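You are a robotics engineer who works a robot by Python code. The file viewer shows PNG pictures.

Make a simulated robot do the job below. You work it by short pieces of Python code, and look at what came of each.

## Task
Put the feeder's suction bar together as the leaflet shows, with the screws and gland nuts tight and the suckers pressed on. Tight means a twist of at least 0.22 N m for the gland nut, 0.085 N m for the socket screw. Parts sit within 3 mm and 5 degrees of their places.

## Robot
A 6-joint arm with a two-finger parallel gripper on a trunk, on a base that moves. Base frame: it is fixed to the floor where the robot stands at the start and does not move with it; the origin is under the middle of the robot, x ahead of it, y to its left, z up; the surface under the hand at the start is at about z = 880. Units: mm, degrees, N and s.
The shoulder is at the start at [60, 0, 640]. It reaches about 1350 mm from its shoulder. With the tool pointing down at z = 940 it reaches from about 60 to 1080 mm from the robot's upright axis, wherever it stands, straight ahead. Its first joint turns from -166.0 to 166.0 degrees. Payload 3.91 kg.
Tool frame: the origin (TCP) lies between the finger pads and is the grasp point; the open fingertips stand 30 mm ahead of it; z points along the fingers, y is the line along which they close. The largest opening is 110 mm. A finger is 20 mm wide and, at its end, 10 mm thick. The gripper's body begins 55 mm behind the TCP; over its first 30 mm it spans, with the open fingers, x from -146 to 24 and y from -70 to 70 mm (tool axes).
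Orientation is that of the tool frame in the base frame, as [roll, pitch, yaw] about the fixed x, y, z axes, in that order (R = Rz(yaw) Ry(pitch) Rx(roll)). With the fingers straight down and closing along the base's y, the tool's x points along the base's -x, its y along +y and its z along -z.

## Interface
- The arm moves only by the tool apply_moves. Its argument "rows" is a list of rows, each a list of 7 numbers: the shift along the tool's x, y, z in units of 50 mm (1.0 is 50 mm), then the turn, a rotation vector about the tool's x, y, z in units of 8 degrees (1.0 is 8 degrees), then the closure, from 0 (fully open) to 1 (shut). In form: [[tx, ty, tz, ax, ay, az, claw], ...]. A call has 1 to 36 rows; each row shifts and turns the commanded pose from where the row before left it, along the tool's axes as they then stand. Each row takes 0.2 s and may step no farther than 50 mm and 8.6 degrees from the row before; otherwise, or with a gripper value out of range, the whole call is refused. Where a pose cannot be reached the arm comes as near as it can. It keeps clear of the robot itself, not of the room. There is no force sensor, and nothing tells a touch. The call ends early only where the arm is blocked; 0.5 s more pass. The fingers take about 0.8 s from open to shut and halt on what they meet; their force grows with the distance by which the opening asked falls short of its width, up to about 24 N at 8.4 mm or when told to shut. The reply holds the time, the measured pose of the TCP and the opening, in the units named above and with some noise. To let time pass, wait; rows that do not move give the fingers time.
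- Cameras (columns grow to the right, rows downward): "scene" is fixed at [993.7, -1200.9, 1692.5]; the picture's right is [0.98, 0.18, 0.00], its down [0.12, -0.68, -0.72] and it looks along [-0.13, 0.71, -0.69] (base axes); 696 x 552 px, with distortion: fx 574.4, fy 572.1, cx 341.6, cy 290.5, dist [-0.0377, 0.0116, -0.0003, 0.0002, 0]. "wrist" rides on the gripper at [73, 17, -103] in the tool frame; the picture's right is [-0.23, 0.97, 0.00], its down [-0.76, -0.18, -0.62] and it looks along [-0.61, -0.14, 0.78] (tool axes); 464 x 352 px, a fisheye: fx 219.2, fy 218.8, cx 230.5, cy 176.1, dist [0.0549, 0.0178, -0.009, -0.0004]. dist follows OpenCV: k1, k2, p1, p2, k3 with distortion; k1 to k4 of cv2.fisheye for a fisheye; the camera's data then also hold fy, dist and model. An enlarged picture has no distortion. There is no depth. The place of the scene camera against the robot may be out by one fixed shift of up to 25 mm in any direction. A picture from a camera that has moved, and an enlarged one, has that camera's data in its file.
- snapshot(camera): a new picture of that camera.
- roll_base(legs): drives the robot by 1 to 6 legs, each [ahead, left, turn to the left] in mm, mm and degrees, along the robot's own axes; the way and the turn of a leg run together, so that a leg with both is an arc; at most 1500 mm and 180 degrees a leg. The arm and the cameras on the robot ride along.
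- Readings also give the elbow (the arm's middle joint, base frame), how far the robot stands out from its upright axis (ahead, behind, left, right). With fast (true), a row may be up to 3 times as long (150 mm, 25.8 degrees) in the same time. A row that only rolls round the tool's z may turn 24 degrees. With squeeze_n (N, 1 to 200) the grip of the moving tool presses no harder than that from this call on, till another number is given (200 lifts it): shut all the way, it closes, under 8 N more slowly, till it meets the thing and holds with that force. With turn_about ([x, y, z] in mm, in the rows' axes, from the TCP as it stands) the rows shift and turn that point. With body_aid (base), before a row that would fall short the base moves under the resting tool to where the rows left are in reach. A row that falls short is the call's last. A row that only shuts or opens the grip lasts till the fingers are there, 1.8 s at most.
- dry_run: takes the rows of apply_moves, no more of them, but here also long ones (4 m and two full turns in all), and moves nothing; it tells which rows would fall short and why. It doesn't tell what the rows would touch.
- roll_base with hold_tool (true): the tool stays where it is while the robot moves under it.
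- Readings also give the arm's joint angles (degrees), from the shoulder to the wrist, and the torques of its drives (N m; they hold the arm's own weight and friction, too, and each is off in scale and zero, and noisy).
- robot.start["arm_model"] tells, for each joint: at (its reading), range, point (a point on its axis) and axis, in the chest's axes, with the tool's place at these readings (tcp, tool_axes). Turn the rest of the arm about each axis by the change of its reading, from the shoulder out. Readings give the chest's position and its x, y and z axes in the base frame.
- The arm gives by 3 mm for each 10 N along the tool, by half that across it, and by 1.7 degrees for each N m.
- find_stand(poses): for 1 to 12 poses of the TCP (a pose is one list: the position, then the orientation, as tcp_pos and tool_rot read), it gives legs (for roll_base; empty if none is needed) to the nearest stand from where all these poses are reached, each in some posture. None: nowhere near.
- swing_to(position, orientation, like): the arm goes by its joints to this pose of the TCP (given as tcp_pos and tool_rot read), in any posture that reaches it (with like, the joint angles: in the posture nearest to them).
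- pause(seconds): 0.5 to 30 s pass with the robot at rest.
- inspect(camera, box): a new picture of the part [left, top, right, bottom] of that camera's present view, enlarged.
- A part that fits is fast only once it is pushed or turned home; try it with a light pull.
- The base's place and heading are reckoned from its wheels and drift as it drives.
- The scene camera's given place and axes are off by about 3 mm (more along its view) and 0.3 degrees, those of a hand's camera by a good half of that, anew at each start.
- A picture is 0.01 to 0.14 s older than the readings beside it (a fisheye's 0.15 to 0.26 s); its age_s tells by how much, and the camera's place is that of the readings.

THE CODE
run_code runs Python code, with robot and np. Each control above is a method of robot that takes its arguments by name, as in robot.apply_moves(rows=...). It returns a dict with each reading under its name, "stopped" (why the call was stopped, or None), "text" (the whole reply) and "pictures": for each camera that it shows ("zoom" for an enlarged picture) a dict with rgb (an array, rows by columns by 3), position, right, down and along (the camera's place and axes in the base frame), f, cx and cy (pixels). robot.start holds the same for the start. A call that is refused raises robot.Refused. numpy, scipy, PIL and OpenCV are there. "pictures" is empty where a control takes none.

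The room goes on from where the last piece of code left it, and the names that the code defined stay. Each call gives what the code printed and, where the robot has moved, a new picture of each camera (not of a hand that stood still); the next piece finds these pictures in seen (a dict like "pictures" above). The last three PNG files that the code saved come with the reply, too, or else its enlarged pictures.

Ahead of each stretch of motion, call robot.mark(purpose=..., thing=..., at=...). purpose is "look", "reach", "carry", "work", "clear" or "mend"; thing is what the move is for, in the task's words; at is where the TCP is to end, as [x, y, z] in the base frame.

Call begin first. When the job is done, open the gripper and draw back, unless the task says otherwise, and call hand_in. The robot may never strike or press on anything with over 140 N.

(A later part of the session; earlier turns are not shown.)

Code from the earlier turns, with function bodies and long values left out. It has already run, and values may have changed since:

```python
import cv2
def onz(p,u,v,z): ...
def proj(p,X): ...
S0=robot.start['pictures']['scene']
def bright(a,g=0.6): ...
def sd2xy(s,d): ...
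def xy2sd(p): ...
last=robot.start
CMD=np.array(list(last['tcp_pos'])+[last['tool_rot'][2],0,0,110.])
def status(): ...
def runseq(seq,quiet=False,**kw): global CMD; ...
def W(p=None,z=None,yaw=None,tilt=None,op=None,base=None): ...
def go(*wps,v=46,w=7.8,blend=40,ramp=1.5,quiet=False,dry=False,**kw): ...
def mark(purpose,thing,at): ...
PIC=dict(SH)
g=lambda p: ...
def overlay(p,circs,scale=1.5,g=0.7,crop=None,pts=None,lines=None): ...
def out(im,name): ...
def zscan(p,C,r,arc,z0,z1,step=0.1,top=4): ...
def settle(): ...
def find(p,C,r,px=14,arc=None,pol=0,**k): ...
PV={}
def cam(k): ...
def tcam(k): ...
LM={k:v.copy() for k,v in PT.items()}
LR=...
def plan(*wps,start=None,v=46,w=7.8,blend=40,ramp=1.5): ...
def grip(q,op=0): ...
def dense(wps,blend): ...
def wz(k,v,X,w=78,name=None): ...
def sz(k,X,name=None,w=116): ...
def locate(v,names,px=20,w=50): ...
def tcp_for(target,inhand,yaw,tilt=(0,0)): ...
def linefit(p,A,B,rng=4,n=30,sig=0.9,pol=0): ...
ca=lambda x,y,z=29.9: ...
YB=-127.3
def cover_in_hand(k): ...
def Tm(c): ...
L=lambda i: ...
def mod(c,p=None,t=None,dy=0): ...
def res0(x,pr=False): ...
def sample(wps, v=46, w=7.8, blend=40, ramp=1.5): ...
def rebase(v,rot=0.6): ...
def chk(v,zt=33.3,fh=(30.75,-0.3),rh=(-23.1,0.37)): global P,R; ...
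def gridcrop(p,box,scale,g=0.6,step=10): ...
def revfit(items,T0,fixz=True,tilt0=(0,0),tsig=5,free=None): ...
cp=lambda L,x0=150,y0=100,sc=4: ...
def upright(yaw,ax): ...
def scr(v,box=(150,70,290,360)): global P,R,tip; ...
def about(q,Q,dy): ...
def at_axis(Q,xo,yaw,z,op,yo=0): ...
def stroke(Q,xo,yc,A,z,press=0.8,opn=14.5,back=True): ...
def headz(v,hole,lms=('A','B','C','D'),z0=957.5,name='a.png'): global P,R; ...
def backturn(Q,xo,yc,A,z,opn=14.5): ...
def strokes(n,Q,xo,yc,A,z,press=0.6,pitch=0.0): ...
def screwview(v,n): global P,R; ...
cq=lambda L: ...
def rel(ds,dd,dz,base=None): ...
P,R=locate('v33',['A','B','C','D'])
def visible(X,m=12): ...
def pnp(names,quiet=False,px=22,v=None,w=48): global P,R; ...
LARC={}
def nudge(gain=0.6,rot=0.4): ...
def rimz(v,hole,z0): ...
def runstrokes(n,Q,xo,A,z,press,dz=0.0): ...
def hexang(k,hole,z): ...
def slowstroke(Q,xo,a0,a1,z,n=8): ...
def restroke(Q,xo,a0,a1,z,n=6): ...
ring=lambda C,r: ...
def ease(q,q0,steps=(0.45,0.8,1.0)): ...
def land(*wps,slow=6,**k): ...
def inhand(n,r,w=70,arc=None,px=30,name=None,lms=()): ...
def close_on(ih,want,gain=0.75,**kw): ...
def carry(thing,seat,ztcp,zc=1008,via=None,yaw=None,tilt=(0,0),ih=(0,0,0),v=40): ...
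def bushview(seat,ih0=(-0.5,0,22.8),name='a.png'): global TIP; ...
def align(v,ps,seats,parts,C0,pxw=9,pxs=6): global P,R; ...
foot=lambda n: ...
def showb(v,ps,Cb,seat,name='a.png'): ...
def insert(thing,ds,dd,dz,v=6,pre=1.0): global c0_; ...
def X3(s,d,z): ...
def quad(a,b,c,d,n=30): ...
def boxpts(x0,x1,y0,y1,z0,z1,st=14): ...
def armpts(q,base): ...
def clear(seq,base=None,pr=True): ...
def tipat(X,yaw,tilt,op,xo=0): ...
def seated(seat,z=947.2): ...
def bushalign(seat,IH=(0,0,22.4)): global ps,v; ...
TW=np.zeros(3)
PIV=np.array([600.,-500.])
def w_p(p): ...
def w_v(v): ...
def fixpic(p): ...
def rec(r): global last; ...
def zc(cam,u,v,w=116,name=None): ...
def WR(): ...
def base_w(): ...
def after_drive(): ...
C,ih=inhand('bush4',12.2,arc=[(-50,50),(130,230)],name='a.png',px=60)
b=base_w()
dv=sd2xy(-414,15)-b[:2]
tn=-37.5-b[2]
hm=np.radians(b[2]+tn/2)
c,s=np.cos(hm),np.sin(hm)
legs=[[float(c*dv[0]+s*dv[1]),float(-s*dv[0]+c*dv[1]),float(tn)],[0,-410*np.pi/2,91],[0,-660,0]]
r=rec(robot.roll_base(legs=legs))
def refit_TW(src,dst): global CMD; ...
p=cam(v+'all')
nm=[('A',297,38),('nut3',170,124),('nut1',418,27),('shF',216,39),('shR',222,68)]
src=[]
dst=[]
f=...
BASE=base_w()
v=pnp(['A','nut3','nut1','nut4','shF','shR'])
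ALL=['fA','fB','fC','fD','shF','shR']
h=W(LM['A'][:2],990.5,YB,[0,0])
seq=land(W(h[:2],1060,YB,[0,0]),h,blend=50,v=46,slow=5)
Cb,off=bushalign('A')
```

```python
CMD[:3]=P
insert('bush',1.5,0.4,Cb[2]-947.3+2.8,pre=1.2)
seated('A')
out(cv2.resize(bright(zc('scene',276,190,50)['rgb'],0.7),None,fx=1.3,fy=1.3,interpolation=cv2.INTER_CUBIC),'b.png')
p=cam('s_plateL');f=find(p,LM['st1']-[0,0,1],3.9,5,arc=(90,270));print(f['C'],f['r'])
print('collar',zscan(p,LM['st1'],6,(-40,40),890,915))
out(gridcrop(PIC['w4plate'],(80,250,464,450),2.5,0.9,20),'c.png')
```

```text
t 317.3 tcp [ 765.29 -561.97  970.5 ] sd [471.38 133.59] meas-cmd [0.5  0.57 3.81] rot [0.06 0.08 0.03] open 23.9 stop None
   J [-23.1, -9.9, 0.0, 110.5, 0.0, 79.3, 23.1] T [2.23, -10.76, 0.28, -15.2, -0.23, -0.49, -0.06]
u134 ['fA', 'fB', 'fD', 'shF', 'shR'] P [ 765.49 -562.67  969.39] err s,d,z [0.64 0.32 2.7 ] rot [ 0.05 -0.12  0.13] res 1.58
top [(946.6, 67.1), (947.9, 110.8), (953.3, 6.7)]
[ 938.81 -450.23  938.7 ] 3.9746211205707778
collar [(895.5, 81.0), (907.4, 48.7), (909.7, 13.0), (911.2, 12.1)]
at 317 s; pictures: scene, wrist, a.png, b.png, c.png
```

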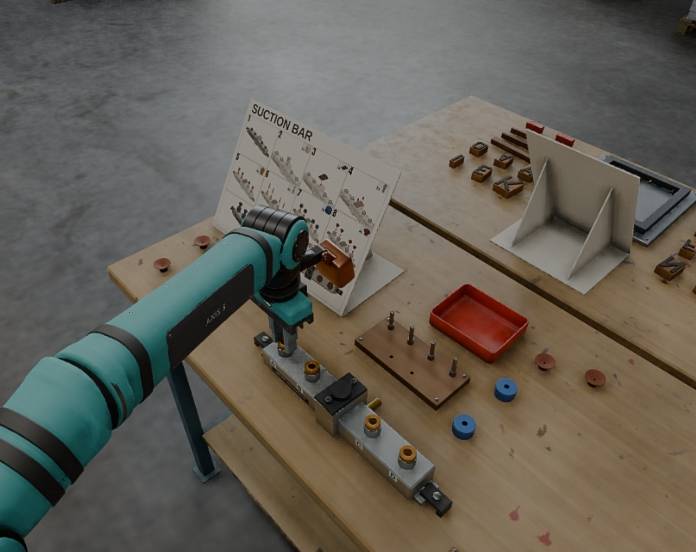

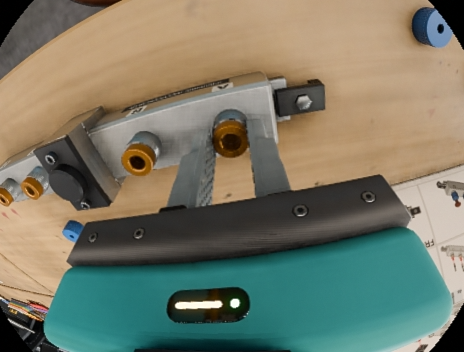

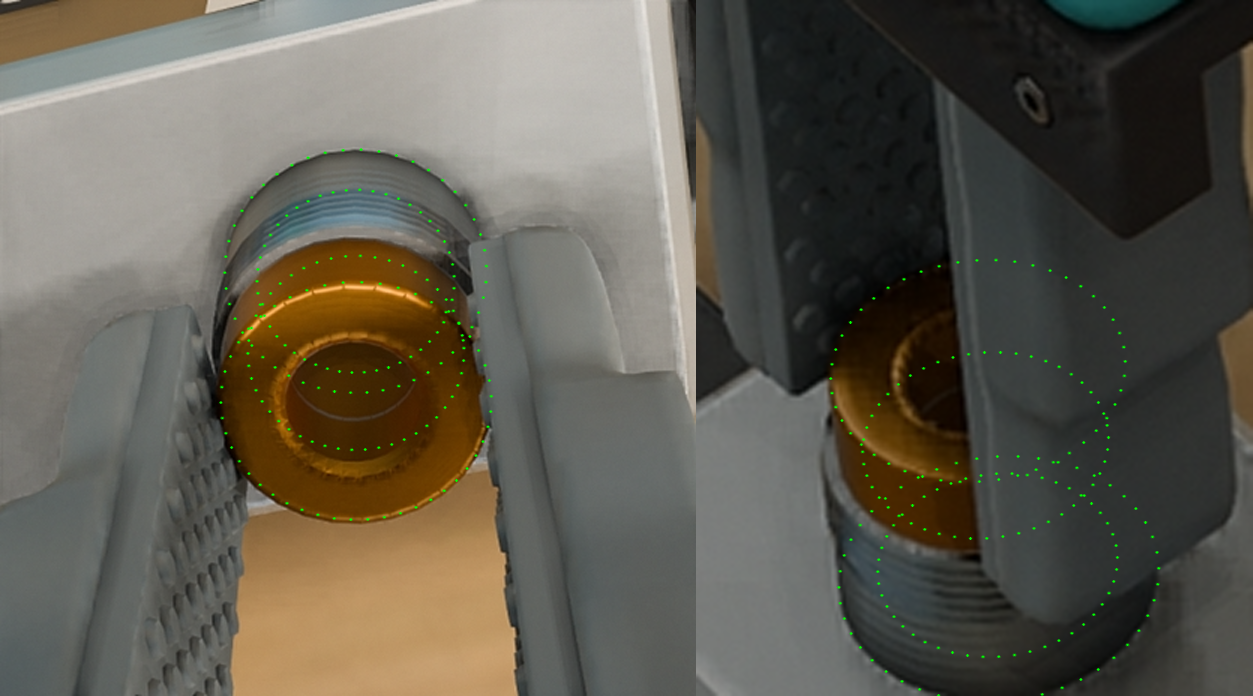

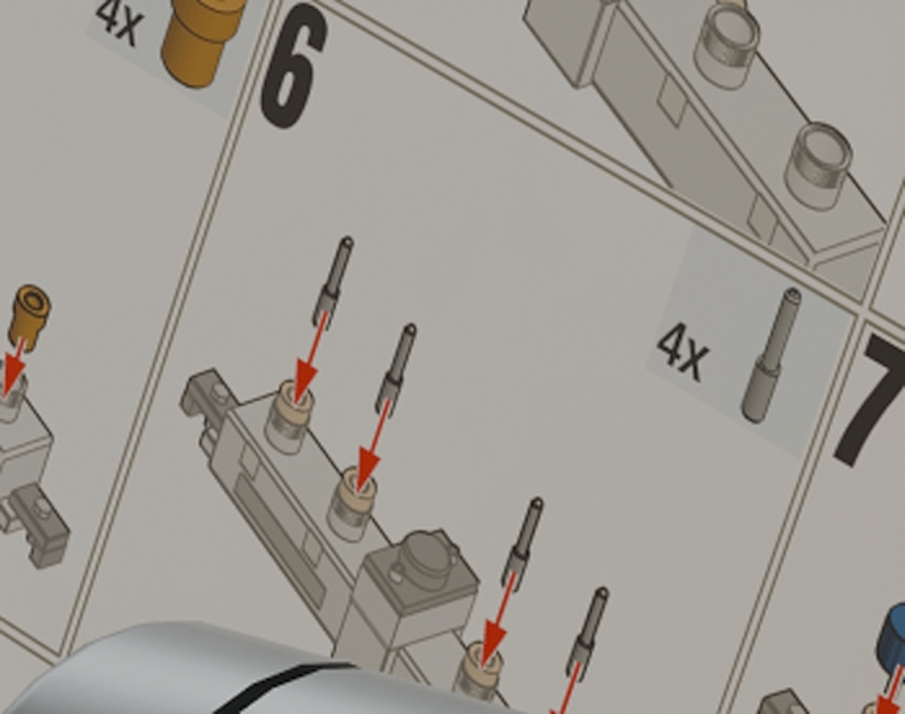

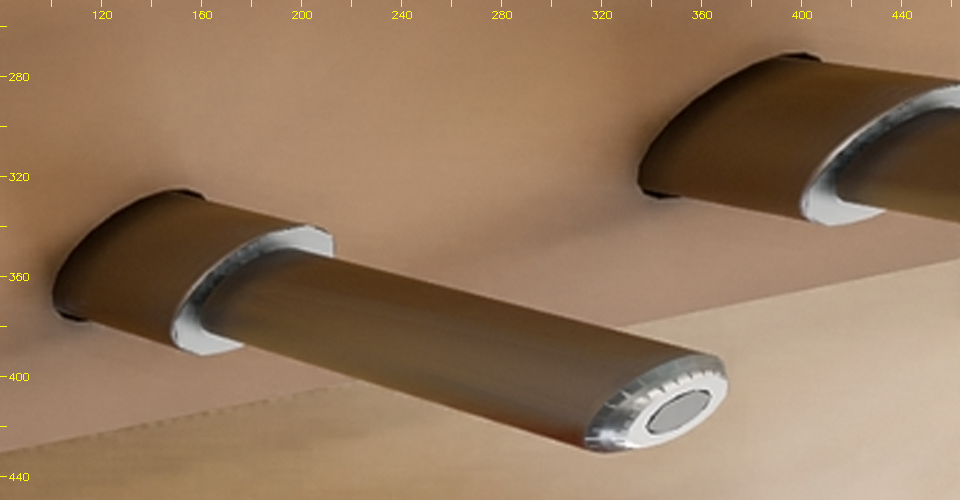

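```python
sz('splate',X3(615,300,905));p=cam('splate')
for n,s_ in (('ph1',590.7),('ph2',640.7)):
    f=find(p,X3(s_,279,896),3.2,8,pol=1);print(n,xy2sd(f['C']),f['r'],f['inl']);LM[n]=f['C'];LR[n]=(f['r'],1)
for n in ['st1','st2','st3','st4']:
    f=find(p,np.r_[LM[n][:2],907.6],6,6,arc=(-100,100),fixr=True);f2=find(p,np.r_[LM[n][:2],938.5],4,6,arc=(80,280),fixr=True)
    print(n,xy2sd(LM[n]),xy2sd(f['C']),f['inl'],xy2sd(f2['C']),f2['inl'])
PL=['ph1','ph2','nut3']
CMD[:3]+=[0.5,0,0.8]
mark('clear','bush',W(z=1000))
runseq(grip(W(z=CMD[2]+1.5),36),quiet=True)
def to_stem(n,zc):
    g_=W(LM[n][:2],950,YB,[0,0],24);mark('reach','stem',g_)
    seq=land(W(z=zc),W(g_[:2],max(zc-20,1000),base=g_),g_,blend=[12,25],v=44);clear(seq)
    runseq(seq,quiet=True);settle();status()
    v=pnp(PL);wz(v+'b',v,np.r_[LM[n][:2],922],100);pw=cam(v+'b')
    f=find(pw,np.r_[LM[n][:2],907.6],6,14,arc=(-100,100),fixr=True);f2=find(pw,np.r_[LM[n][:2],938.5],4,18,arc=(80,280),fixr=True)
    print('shoulder',f['C']-LM[n],f['inl'],R.T@(f['C']-P),'top',f2['C']-LM[n],f2['inl'],R.T@(f2['C']-P))
    out(overlay(pw,[(f['C'],6),(f2['C'],4)],1.5),'a.png')
    return R.T@((f['C']+f2['C'])/2-P)
ih=to_stem('st1',1005)
```

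```text
ph1 [590.61 278.76] 3.2262997405892597 1.0
ph2 [640.62 279.09] 3.2380690749131222 1.0
st1 [540.29 328.58] [540.59 328.67] 0.6060606060606061 [540.86 327.87] 0.7121212121212122
st2 [590.47 328.66] [590.54 328.98] 0.7121212121212122 [590.81 328.19] 0.6666666666666666
st3 [640.4  328.83] [640.62 329.32] 0.7121212121212122 [640.83 328.4 ] 0.6515151515151515
st4 [690.54 329.57] [690.67 329.59] 0.7272727272727273 [690.83 328.65] 0.6515151515151515
10 rows {('hand', 'leaf'): (9, 4), ('fingers', 'bench'): (40, 9), ('fingers', 'stems'): (15, 9), ('fingers', 'bar'): (19, 0)}
t 320.8 tcp [ 937.5  -450.27  948.  ] sd [540.   327.04] meas-cmd [-1.17 -1.04 -2.  ] rot [0.04 0.22 0.03] open 23.9 stop None
   J [-10.9, 6.1, 0.0, 95.9, 0.1, 77.9, 10.8] T [1.17, -31.68, 0.27, -19.88, 0.06, -0.33, 0.0]
u135 ['ph1', 'ph2'] P [ 937.1  -449.9   947.01] err s,d,z [-0.83 -1.49 -2.99] rot [-0.01  0.19  0.15] res 0.82
shoulder [  0.39  -0.07 -32.1 ] 0.5757575757575758 [-1.75 -1.3  39.4 ] top [-0.1  -0.22 -1.2 ] 0.7121212121212122 [-1.28 -0.92  8.5 ]
at 321 s; pictures: scene, wrist, a.png
```

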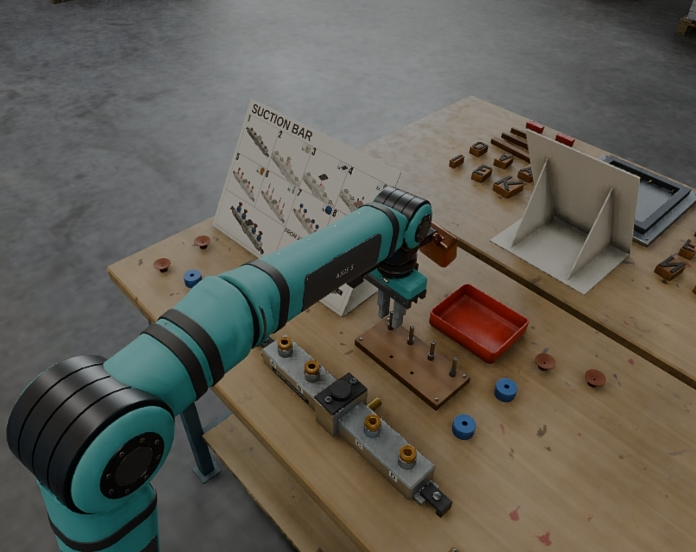

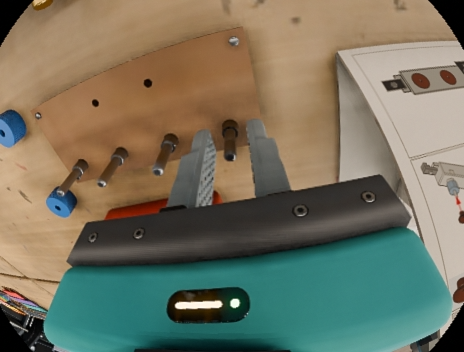

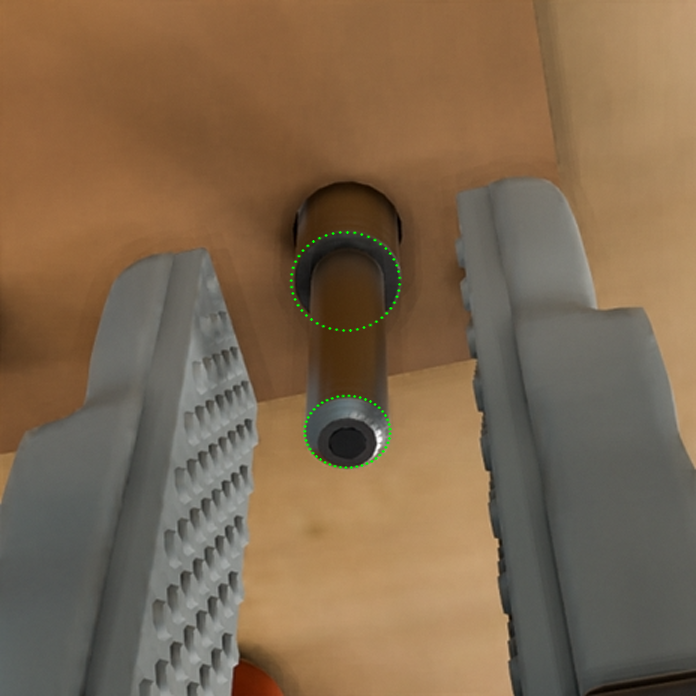

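```python
now=robot.snapshot(camera='scene')['pictures']['scene']
gg=lambda p,b:cv2.cvtColor(p['rgb'][b[1]:b[3],b[0]:b[2]],cv2.COLOR_RGB2GRAY).astype(np.float32)
print('leaflet shift',cv2.phaseCorrelate(gg(S0,(235,95,330,190)),gg(now,(235,95,330,190))))
def safe(seq,lim=20):
    o=clear(seq)
    bad={k:v for k,v in o.items() if (k[1] in('leaf','stand2') and v[0]<lim) or (k[0]!='fingers' and v[0]<8)}
    assert not bad,bad
nudge(0.6)
mark('reach','stem',CMD)
close_on(np.r_[ih[:2],0],[0,0,0],0.75)
assert 5.5<last['opening']<9
def stem_carry(seat,zc,via=()):
    h=W(LM[seat][:2],1016,YB,[0,0]);mark('carry','stem',h)
    s1=plan(W(z=CMD[2]+18),v=10,ramp=1)[:-1]
    wps=[W(z=zc)]+[W(x,zc) for x in via]+[W(h[:2],zc),h];q1=h.copy();q1[2]+=3
    s2=plan(*wps[:-1],q1,start=s1[-1],blend=[30]+[60]*len(via)+[8],v=42)
    seq=np.vstack([s1,s2,ease(h,q1,(0.65,1))]);safe(seq)
    runseq(seq,quiet=True);settle();status()
stem_carry('A',1030,[sd2xy(535,160)])
v=pnp(ALL);wz(v+'b',v,P+R@[0,0,45],90);sz(v+'s',LM['A']+[0,0,25]);ps=cam(v+'s');pw=cam(v+'b')
out(gridcrop(pw,(130,40,330,420),2.6,0.8),'a.png');out(gridcrop(ps,(280,160,420,350),5,0.55),'b.png')
```

```text
leaflet shift ((-0.014276665870440297, -0.04485977402475072), 0.9898112458694313)
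gripped 6.9
13 rows {('hand', 'leaf'): (26, 5), ('fingers', 'bench'): (43, 0), ('fingers', 'stems'): (15, 1), ('fingers', 'bar'): (41, 12)}
t 325.3 tcp [ 767.19 -561.94 1015.8 ] sd [472.87 134.77] meas-cmd [ 2.18  0.98 -0.2 ] rot [-0.1   0.2   0.03] open 6.9 stop None
   J [-23.0, -10.1, 0.0, 105.8, 0.1, 84.4, 22.9] T [1.25, -15.7, 0.33, -20.33, 0.01, -0.29, -0.02]
u136 ['fA', 'fB', 'fC', 'fD', 'shF', 'shR'] P [ 766.46 -562.15 1016.6 ] err s,d,z [0.68 1.49 0.6 ] rot [-0.08  0.03  0.14] res 2.23
at 325 s; pictures: scene, wrist, a.png, b.png
```

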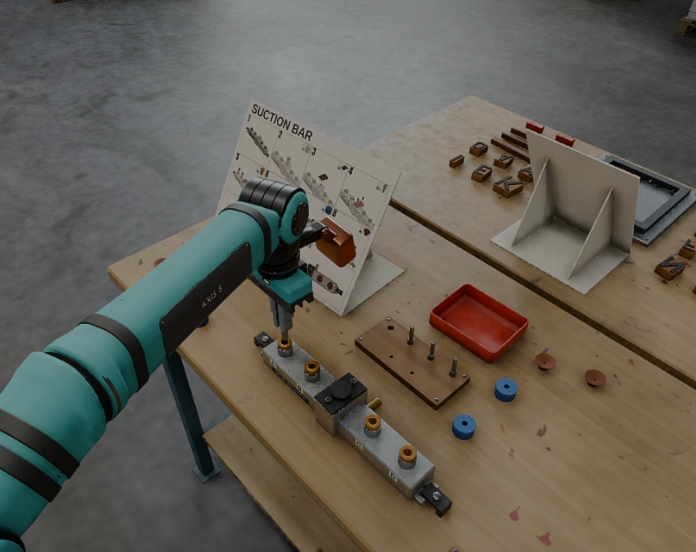

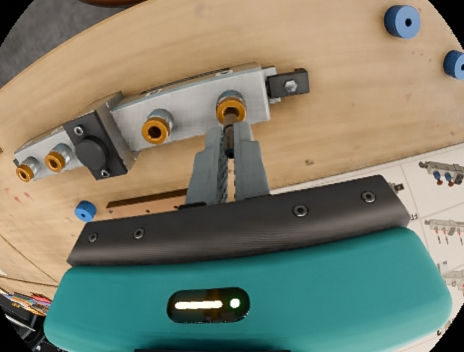

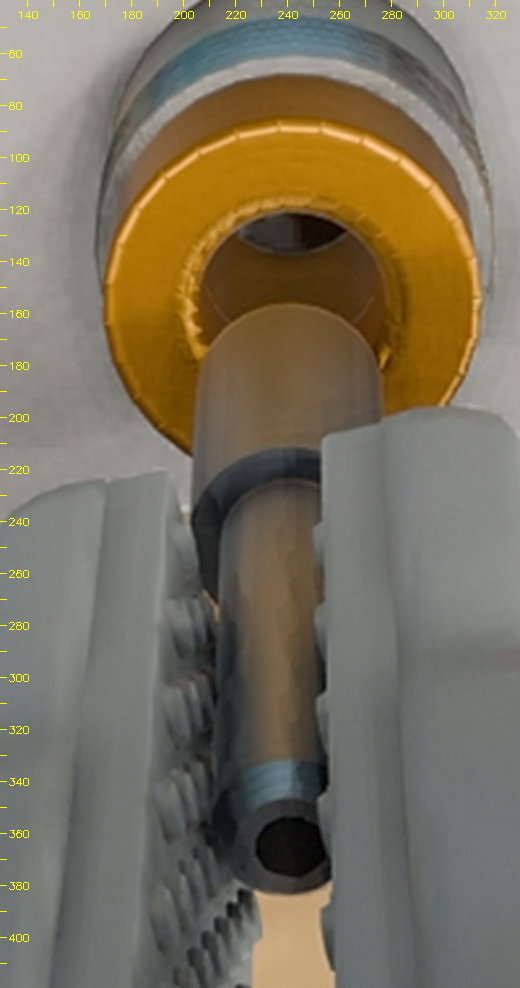

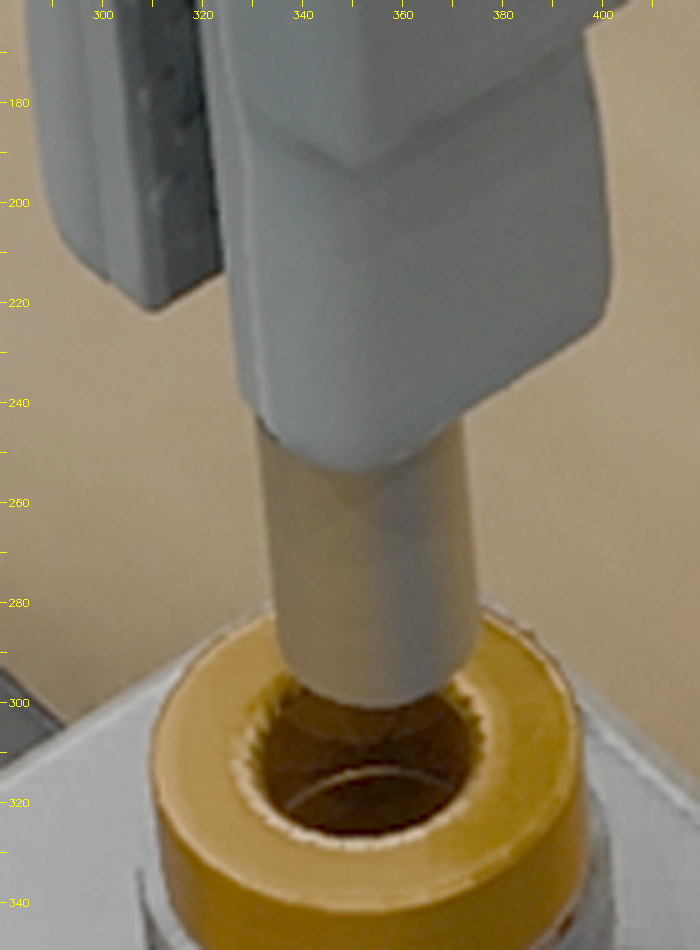

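```python
def stemalign(seat,zb=62.0,show=True):
    global v,ps
    v=pnp(ALL);wz(v+'b',v,P+R@[0,0,58],80);sz(v+'s',LM[seat]+[0,0,20]);ps=cam(v+'s');pw=cam(v+'b')
    fb=find(ps,np.r_[LM[seat][:2],946.6],6.2,4,arc=(-100,100),fixr=True,pol=1);print('bore',fb['C']-LM[seat],fb['inl'])
    fsh=find(pw,P+R@[0,0,zb-22.5],5.9,14,arc=(-40,80),fixr=True);C0=fsh['C']-[0,0,22.5];print('shoulder',R.T@(fsh['C']-P),fsh['inl'])
    Cb=align(v,ps,[foot(seat)],[(0,5.9,(-70,70),(-75,75))],C0,pxw=7,pxs=7)
    off=xy2sd(Cb)-xy2sd(LM[seat]);print('off',off,'gap',Cb[2]-947.3)
    if show:
        cs=[(Cb,5.9),(np.r_[LM[seat][:2],946.6],6.2),(Cb+[0,0,22.5],5.9)];u,w=proj(ps,LM[seat]+[0,0,16])[0]
        a=overlay(cam(v+'b'),cs,2.4,crop=(110,90,350,380));b=overlay(ps,cs,5.8,g=0.6,crop=(round(u)-50,round(w)-60,round(u)+50,round(w)+60));out(np.hstack([a,cv2.resize(b,(580,a.shape[0]))]),'a.png')
    return Cb,off
Cb,off=stemalign('A')
```

```text
u137 ['fA', 'fB', 'fC', 'fD', 'shF', 'shR'] P [ 766.46 -562.15 1016.6 ] err s,d,z [0.68 1.5  0.6 ] rot [-0.08  0.03  0.14] res 2.28
bore [ 0.1  -0.09  8.85] 0.5909090909090909
shoulder [-0.24 -0.08 39.5 ] 0.775
  res [ 0.2 -0.6  0.1  0.3 -0.3  0.3  0.1 -0.1 -0.4  0.2 -0.   0.7 -0.2  0.7  2.  -0.5 -0.9 -0.3] [('w', 'seat', 1.0), ('w', 0, 0.96), ('s', 0, 0.74)]
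  C [ 766.46 -562.19  956.9 ] in hand [-0.05 -0.01 59.83] hand err [1.49 0.8  0.72]
off [0.7  1.46] gap 9.598181373938019
at 325 s; pictures: a.png
```

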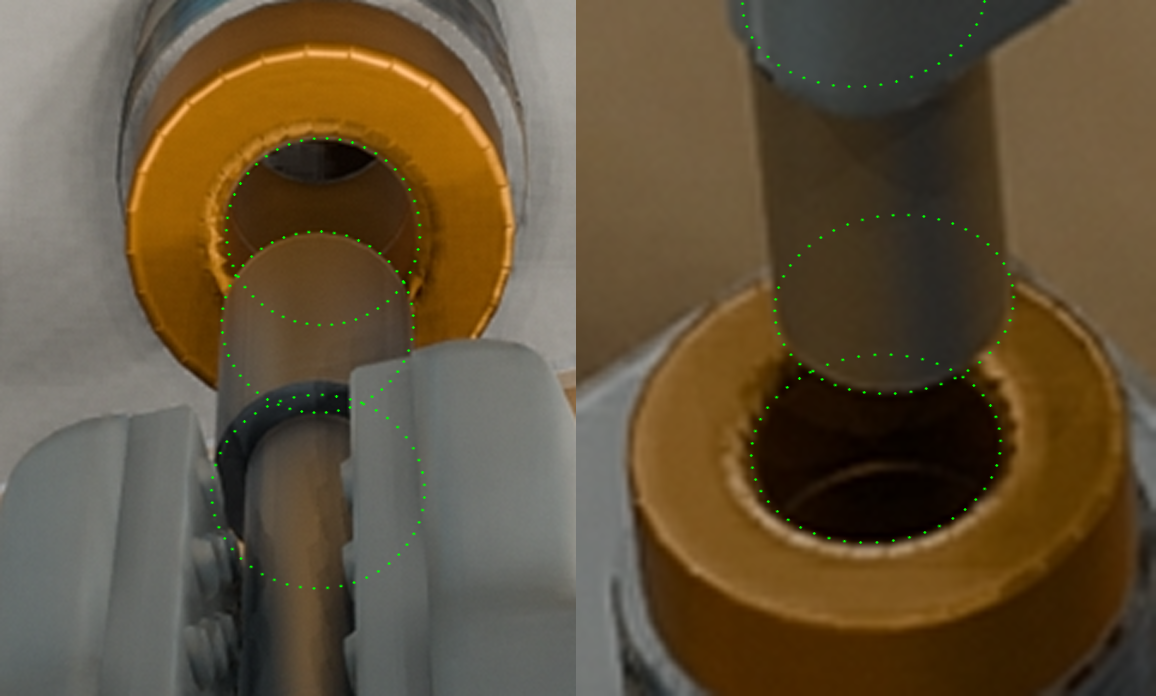

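```python
CMD[:3]=P
insert('stem',-0.6,-1.3,Cb[2]-921+1.5,v=8,pre=2)
def stemtop(seat):
    v=pnp(ALL);wz(v+'b',v,np.r_[LM[seat][:2],955],100);pw=cam(v+'b');sz(v+'s',LM[seat]+[0,0,20]);ps=cam(v+'s')
    print('top',zscan(pw,LM[seat],4,(150,200),965,990,top=2),'foot z by hand',(P+R@[0,0,59.8])[2])
    u,w=proj(ps,LM[seat]+[0,0,16])[0];b=overlay(ps,[],5,g=0.6,crop=(round(u)-60,round(w)-70,round(u)+60,round(w)+70))
    out(np.hstack([overlay(pw,[],1.5),cv2.resize(b,(600,696))]),'a.png')
stemtop('A')
```

```text
t 327.8 tcp [ 765.31 -562.87  981.7 ] sd [471.93 132.89] meas-cmd [ 0.07 -0.08  2.37] rot [-0.08  0.06  0.13] open 6.9 stop None
   J [-23.2, -10.1, 0.0, 109.4, 0.0, 80.5, 23.1] T [0.8, -11.5, 0.21, -15.58, 0.21, -0.14, -0.02]
u138 ['fA', 'fB', 'fD', 'shF', 'shR'] P [ 765.   -563.14  981.41] err s,d,z [ 0.03 -0.43  2.09] rot [ 0.02 -0.05  0.11] res 2.61
top [(970.4, 65.8), (972.2, 180.4)] foot z by hand 921.6103726840375
at 328 s; pictures: scene, wrist, a.png
```

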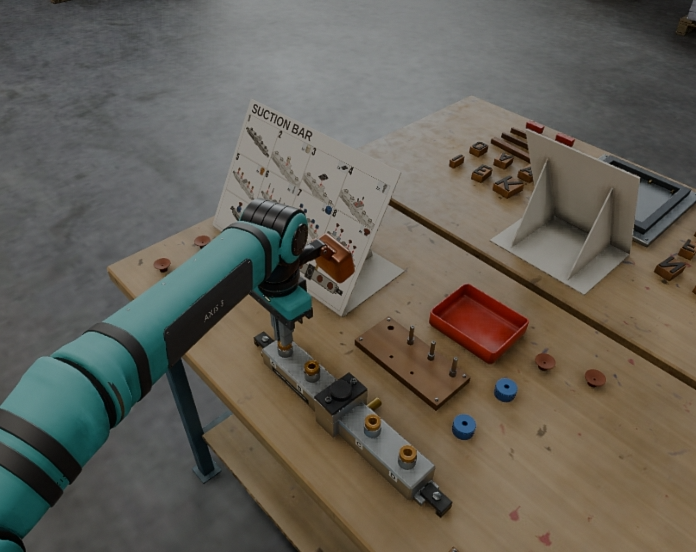

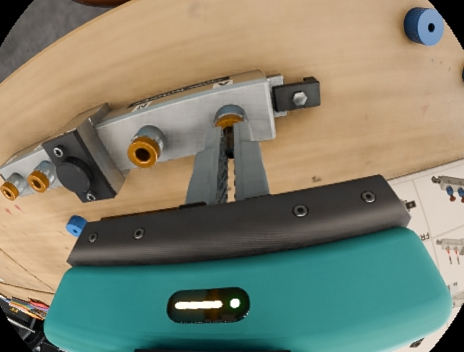

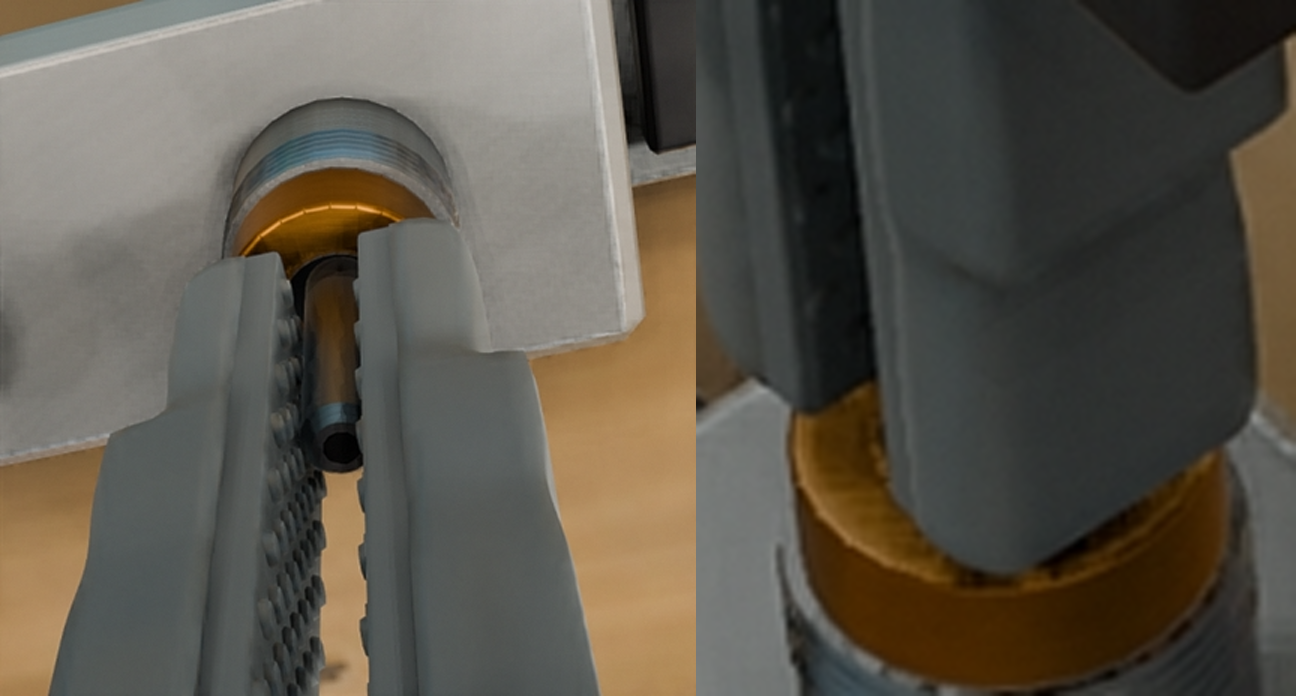

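```python
def to_stem(n,via=()):
    g_=W(LM[n][:2],949.5,YB,[0,0],24);mark('reach','stem',g_)
    seq=land(W(z=1018),*[W(x,1018) for x in via],W(g_[:2],1000,base=g_),g_,blend=[9]+[50]*len(via)+[22],v=42,slow=8);safe(seq)
    runseq(seq,quiet=True);settle();status()
    v=pnp(PL);wz(v+'b',v,np.r_[LM[n][:2],922],100);pw=cam(v+'b')
    f=find(pw,np.r_[LM[n][:2],907.6],6,14,arc=(-100,100),fixr=True);f2=find(pw,np.r_[LM[n][:2],938.5],4,18,arc=(80,280),fixr=True)
    print('shoulder',f['C']-LM[n],f['inl'],R.T@(f['C']-P),'top',f2['C']-LM[n],f2['inl'],R.T@(f2['C']-P))
    out(overlay(pw,[(f['C'],6),(f2['C'],4)],1.5),'c.png')
    assert np.linalg.norm((f['C']-f2['C'])[:2])<1.5 and np.linalg.norm((f['C']-LM[n])[:2])<1.5
    return R.T@(np.r_[((f['C']+f2['C'])/2)[:2],907.6]-P)
def stem_carry(seat,zc,via=()):
    h=W(LM[seat][:2],1012.5,YB,[0,0]);mark('carry','stem',h)
    s1=plan(W(z=CMD[2]+16),v=10,ramp=1)[:-1]
    wps=[W(z=zc)]+[W(x,zc) for x in via]+[W(h[:2],zc),h];q1=h.copy();q1[2]+=3
    s2=plan(*wps[:-1],q1,start=s1[-1],blend=[28]+[60]*len(via)+[9],v=42)
    seq=np.vstack([s1,s2,ease(h,q1,(0.65,1))]);safe(seq)
    runseq(seq,quiet=True);settle();status()
def release(thing,op,up=1.2):
    CMD[:3]+=np.r_[0.5*(P-CMD[:3])[:2],0.3]
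    mark('clear',thing,W(z=1018));runseq(grip(W(z=CMD[2]+up),op),quiet=True)
def fetch_stem(n,seat,via=(),via2=(),zc=1032):
    ih=to_stem(n,via);nudge(0.6);mark('reach','stem',CMD)
    close_on(ih,[0,0,41],0.75);assert 5.5<last['opening']<9
    stem_carry(seat,zc,via2)
    return stemalign(seat,zb=62.8)
release('stem',24)
Cb,off=fetch_stem('st2','B',via=[sd2xy(560,170)],via2=[sd2xy(575,200)],zc=1035)
```

```text
12 rows {('fingers', 'bench'): (40, 11), ('fingers', 'stems'): (15, 11), ('fingers', 'bar'): (21, 0)}
t 332.2 tcp [ 976.73 -479.51  947.9 ] sd [588.92 327.73] meas-cmd [-1.8   0.21 -1.6 ] rot [-0.16  0.12  0.13] open 23.8 stop None
   J [-6.6, 5.5, 0.0, 96.6, 0.0, 77.8, 6.5] T [0.96, -31.29, 0.43, -19.82, 0.05, -0.36, -0.01]
u139 ['ph1', 'ph2', 'nut3'] P [ 977.7  -479.22  947.83] err s,d,z [-0.96 -0.11 -1.67] rot [-0.16 -0.01  0.13] res 3.17
shoulder [  0.03   0.46 -32.1 ] 0.7727272727272727 [-0.57 -0.63 40.23] top [-0.12  0.33 -1.2 ] 0.7272727272727273 [-0.32 -0.64  9.33]
gripped 6.6
13 rows {('fingers', 'bench'): (43, 0), ('fingers', 'stems'): (15, 2), ('fingers', 'bar'): (33, 12)}
t 336.6 tcp [ 825.46 -607.5  1012.8 ] sd [546.83 134.09] meas-cmd [ 2.27 -0.53  0.3 ] rot [-0.1   0.2   0.13] open 6.6 stop None
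   J [-14.7, -12.5, 0.0, 108.2, 0.0, 84.3, 14.6] T [1.33, -13.42, 0.48, -20.1, 0.03, -0.31, -0.03]
u140 ['fA', 'fB', 'fC', 'fD', 'shF', 'shR'] P [ 824.71 -608.16 1013.93] err s,d,z [ 1.93 -0.01  1.43] rot [-0.16  0.12  0.16] res 2.06
bore [-0.59  0.45  8.86] 0.6666666666666666
shoulder [-0.91 -0.05 40.3 ] 0.725
  res [  0.   -0.2  -0.1 -26.5   2.3  -1.4   0.2   0.1   0.3   0.1   0.5   0.4  -0.4   0.1   0.1   2.1  -0.7  -1.1] [('w', 'seat', 1.0), ('w', 0, 0.83), ('s', 0, 0.7)]
  C [ 823.49 -608.96  949.77] in hand [ 1.11  0.49 64.13] hand err [ 1.48 -1.24  1.4 ]
off [ 1.45 -1.39] gap 2.472580994229588
at 337 s; pictures: scene, wrist, c.png, a.png
```

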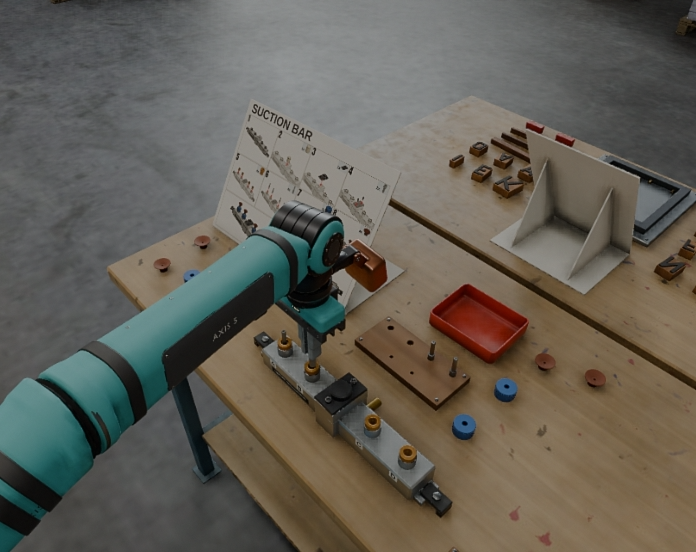

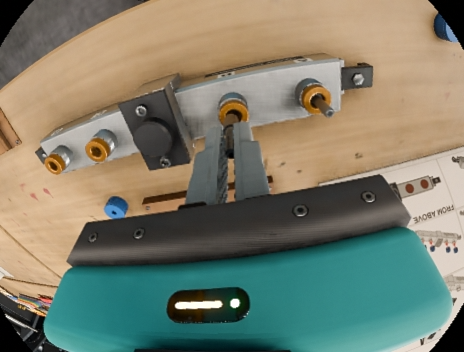

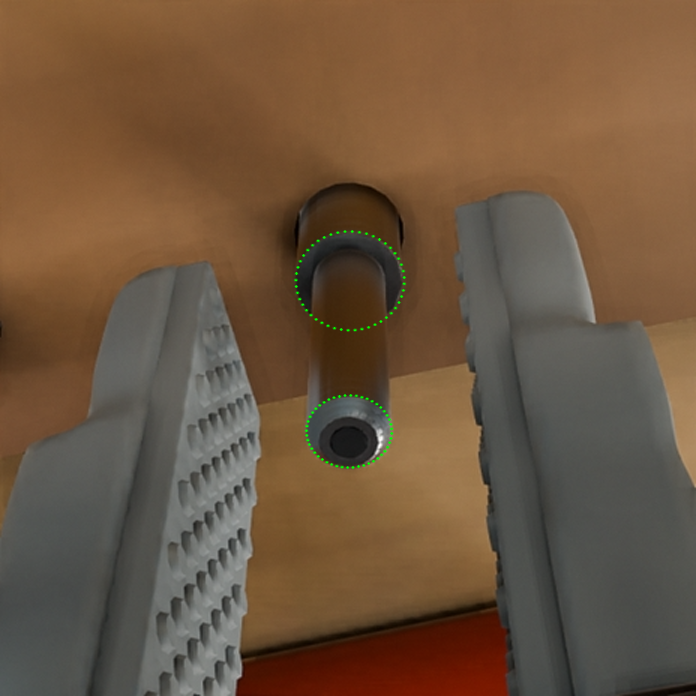

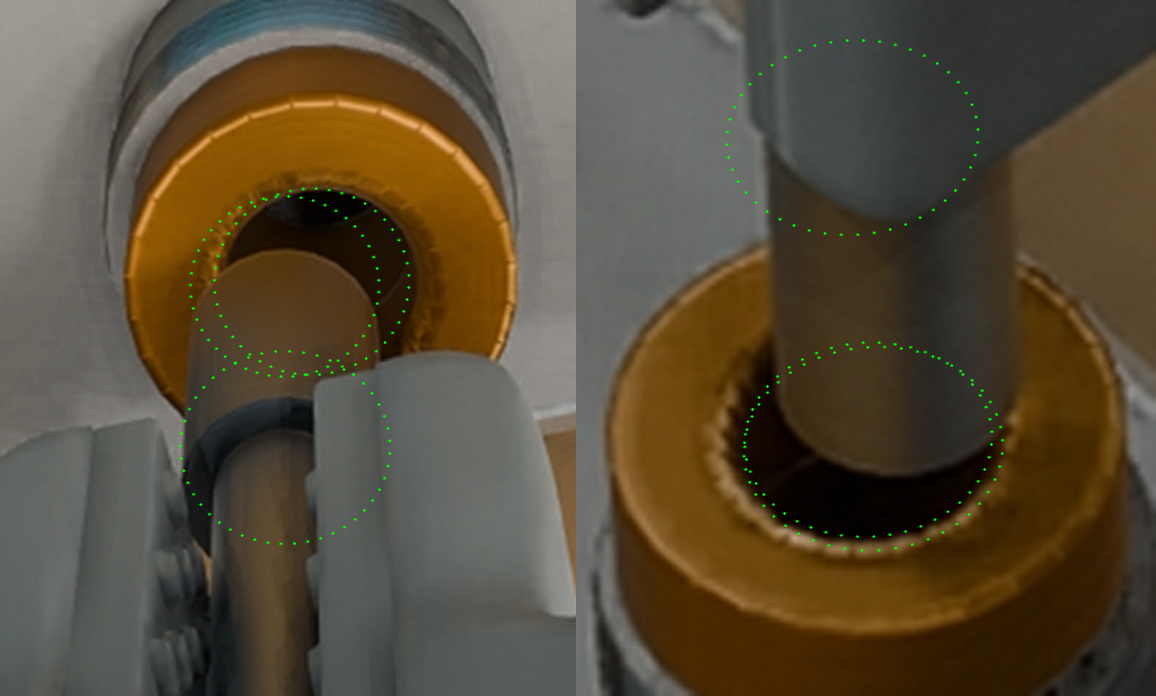

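```python
def stemalign(seat,zs=40.5):
    global v,ps
    v=pnp(ALL);wz(v+'b',v,P+R@[0,0,58],80);sz(v+'s',LM[seat]+[0,0,20]);ps=cam(v+'s');pw=cam(v+'b')
    fb=find(ps,np.r_[LM[seat][:2],947.0],12.2,4,arc=(-110,110),fixr=True);fw=find(pw,np.r_[LM[seat][:2],947.0],12.2,6,arc=(-100,100),fixr=True)
    print('bush',xy2sd(fb['C'])-xy2sd(LM[seat]),round(fb['inl'],2),xy2sd(fw['C'])-xy2sd(LM[seat]),round(fw['inl'],2))
    B0=(fb['C']+fw['C'])/2
    fsh=find(pw,P+R@[0,0,zs],5.9,14,arc=(-40,80),fixr=True);C0=fsh['C']-[0,0,20.3];print('shoulder',R.T@(fsh['C']-P),fsh['inl'])
    Cb=align(v,ps,[foot(seat)],[(0,5.9,(-70,70),(-75,75))],C0,pxw=4,pxs=5)
    off=xy2sd(Cb)-xy2sd(B0);print('off',off,'gap',Cb[2]-947.3)
    cs=[(Cb,5.9),(B0,12.2),(Cb+[0,0,20.3],5.9)];u,w=proj(ps,LM[seat]+[0,0,16])[0]
    a=overlay(cam(v+'b'),cs,2.4,crop=(110,90,350,380));b=overlay(ps,cs,5.8,g=0.6,crop=(round(u)-50,round(w)-60,round(u)+50,round(w)+60));out(np.hstack([a,cv2.resize(b,(580,a.shape[0]))]),'a.png')
    return Cb,off
Cb,off=stemalign('B')
```

```text
u141 ['fA', 'fB', 'fC', 'fD', 'shF', 'shR'] P [ 824.71 -608.16 1013.93] err s,d,z [ 1.93 -0.01  1.43] rot [-0.16  0.12  0.16] res 2.03
bush [-0.47  0.4 ] 0.67 [-0.19  0.58] 0.77
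shoulder [-1.01 -0.07 40.5 ] 0.75
  res [-0.  -0.3 -0.1 -0.5  0.5 -0.4  0.2 -0.1  0.3 -0.   0.5  0.4 -0.5  0.1  0.1  1.9 -0.7 -1.1] [('w', 'seat', 1.0), ('w', 0, 0.93), ('s', 0, 0.96)]
  C [ 824.91 -607.81  953.33] in hand [-0.63  0.05 60.58] hand err [ 1.5  -1.22  1.41]
off [ 2.21 -0.1 ] gap 6.025586501519797
at 337 s; pictures: a.png
```

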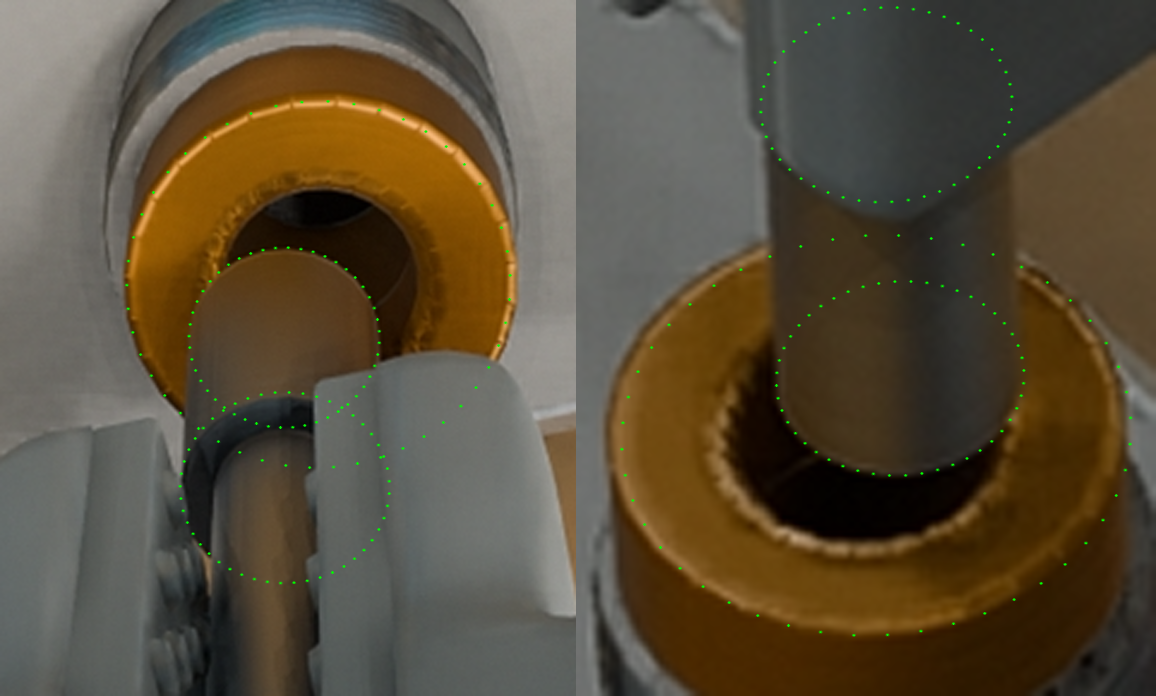

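```python
print(CMD, P, Cb, off)
CMD[:3]=P
insert('stem',-2.05,0.05,Cb[2]-921+1.5,v=8,pre=2)
stemtop('B')
```

```text
[ 823.18 -606.97 1012.5  -127.3     0.      0.      0.  ] [ 824.68 -608.19 1013.91] [ 824.91 -607.81  953.33] [ 2.21 -0.1 ]
t 338.9 tcp [ 823.16 -607.84  982.5 ] sd [545.21 132.43] meas-cmd [ 0.07 -0.93  2.42] rot [ 0.08 -0.06  0.13] open 6.6 stop None
   J [-15.1, -12.4, 0.0, 111.4, -0.1, 80.9, 15.0] T [0.74, -11.06, 0.39, -17.39, 0.23, -0.12, -0.02]
u142 ['fA', 'fB', 'fC', 'fD', 'shF', 'shR'] P [ 822.18 -606.96  982.51] err s,d,z [-0.68 -0.6   2.43] rot [ 0.13 -0.22  0.14] res 1.46
top [(965.7, 45.7), (972.5, 97.4)] foot z by hand 922.7133501263768
at 339 s; pictures: scene, wrist, a.png
```

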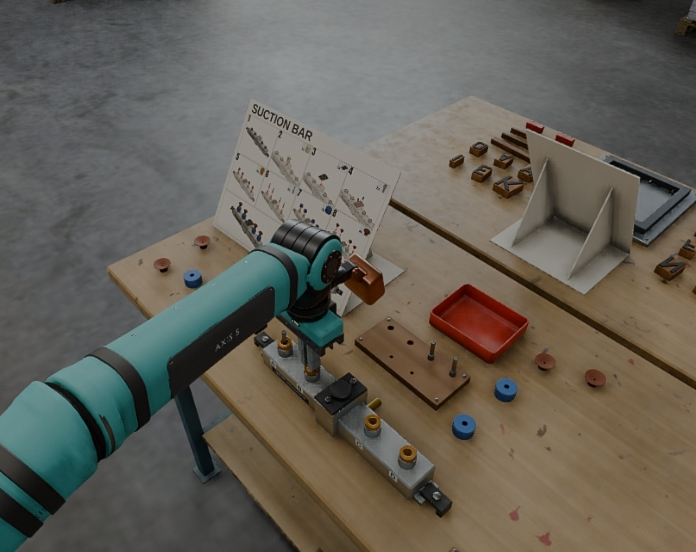

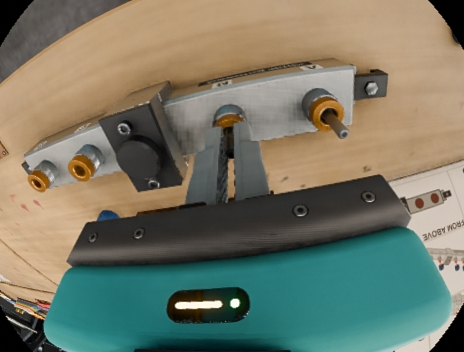

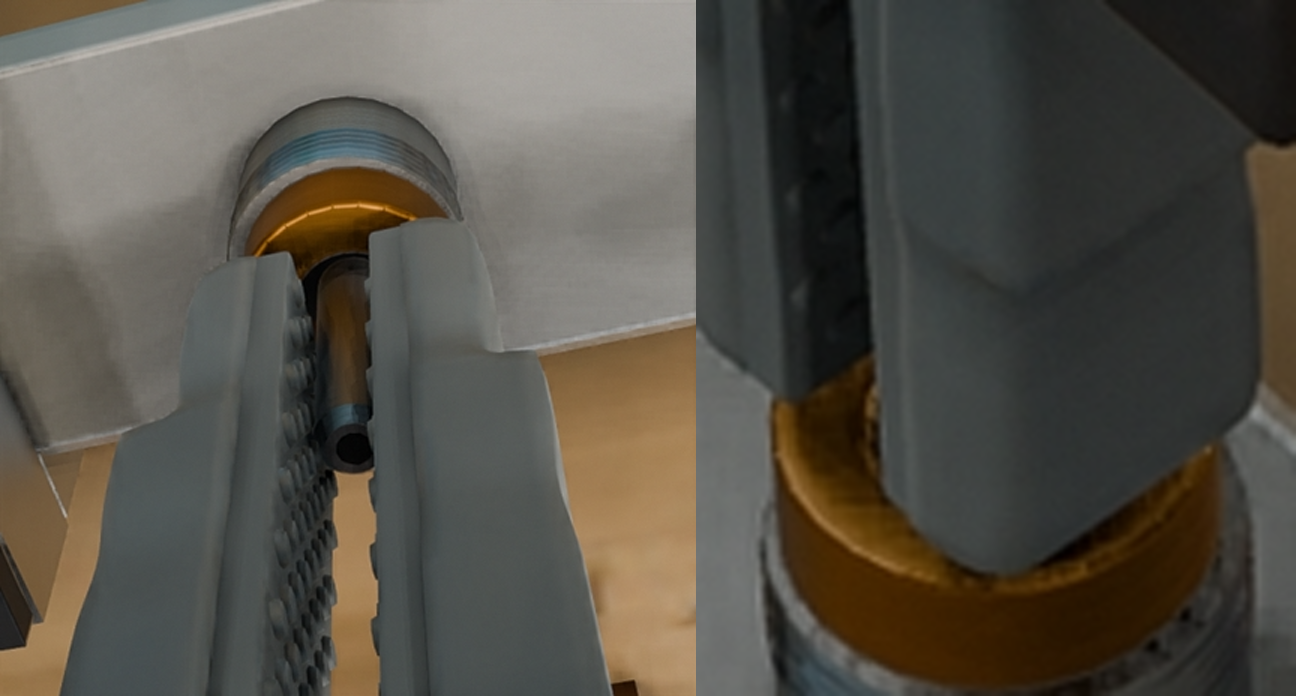

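```python
import inspect as _I
def fetch_stem(n,seat,via=(),via2=(),zc=1032):
    ih=to_stem(n,via);nudge(0.6);mark('reach','stem',CMD)
    close_on(ih,[0,0,41],0.75);assert 5.5<last['opening']<9
    stem_carry(seat,zc,via2)
    return stemalign(seat)
release('stem',24)
Cb,off=fetch_stem('st3','C',zc=1030)
```

```text
11 rows {('fingers', 'bench'): (40, 10), ('fingers', 'stems'): (15, 10), ('fingers', 'bar'): (21, 0)}
t 342.7 tcp [1017.56 -509.12  948.6 ] sd [639.34 329.09] meas-cmd [-0.68  0.85 -0.9 ] rot [0.   0.   0.13] open 23.6 stop None
   J [-2.2, 5.1, 0.0, 97.0, -0.1, 77.7, 2.1] T [1.11, -30.92, 0.17, -19.75, 0.06, -0.36, -0.01]
u143 ['ph1', 'ph2', 'nut3'] P [1017.24 -509.7   949.11] err s,d,z [-0.96 -0.39 -0.39] rot [-0.14 -0.09  0.13] res 1.83
shoulder [  0.33   0.47 -32.09] 0.803030303030303 [-1.   -0.84 41.51] top [ 0.18  0.33 -1.19] 0.696969696969697 [-0.77 -0.89 10.61]
gripped 6.7
12 rows {('fingers', 'bench'): (43, 0), ('fingers', 'stems'): (15, 1), ('fingers', 'bar'): (34, 11)}
t 346.9 tcp [ 940.12 -693.96 1012.9 ] sd [690.42 135.31] meas-cmd [2.14 0.03 0.4 ] rot [-0.08  0.06  0.13] open 6.7 stop None
   J [3.1, -13.9, 0.0, 109.5, 0.0, 84.3, -3.1] T [1.14, -11.96, 0.07, -20.16, 0.06, -0.29, 0.0]
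u144 ['fA', 'fB', 'fC', 'fD', 'shF', 'shR'] P [ 938.91 -694.24 1012.57] err s,d,z [0.89 0.37 0.07] rot [0.01 0.04 0.2 ] res 1.36
bush [-0.34 -0.13] 0.55 [ 0.06 -0.12] 0.56
shoulder [-0.48 -0.09 40.5 ] 0.75
  res [ 0.9  0.1  0.  -0.1  0.1 -0.   0.   0.3  0.9  0.6  0.8  0.6 -0.4  0.4 -0.5 -0.9 -0.8 -0.8] [('w', 'seat', 0.88), ('w', 0, 0.83), ('s', 0, 0.86)]
  C [ 938.9  -694.15  952.3 ] in hand [-0.06 -0.   60.27] hand err [ 0.94 -0.19  0.06]
off [0.97 0.55] gap 4.995580819687689
at 347 s; pictures: scene, wrist, c.png, a.png
```

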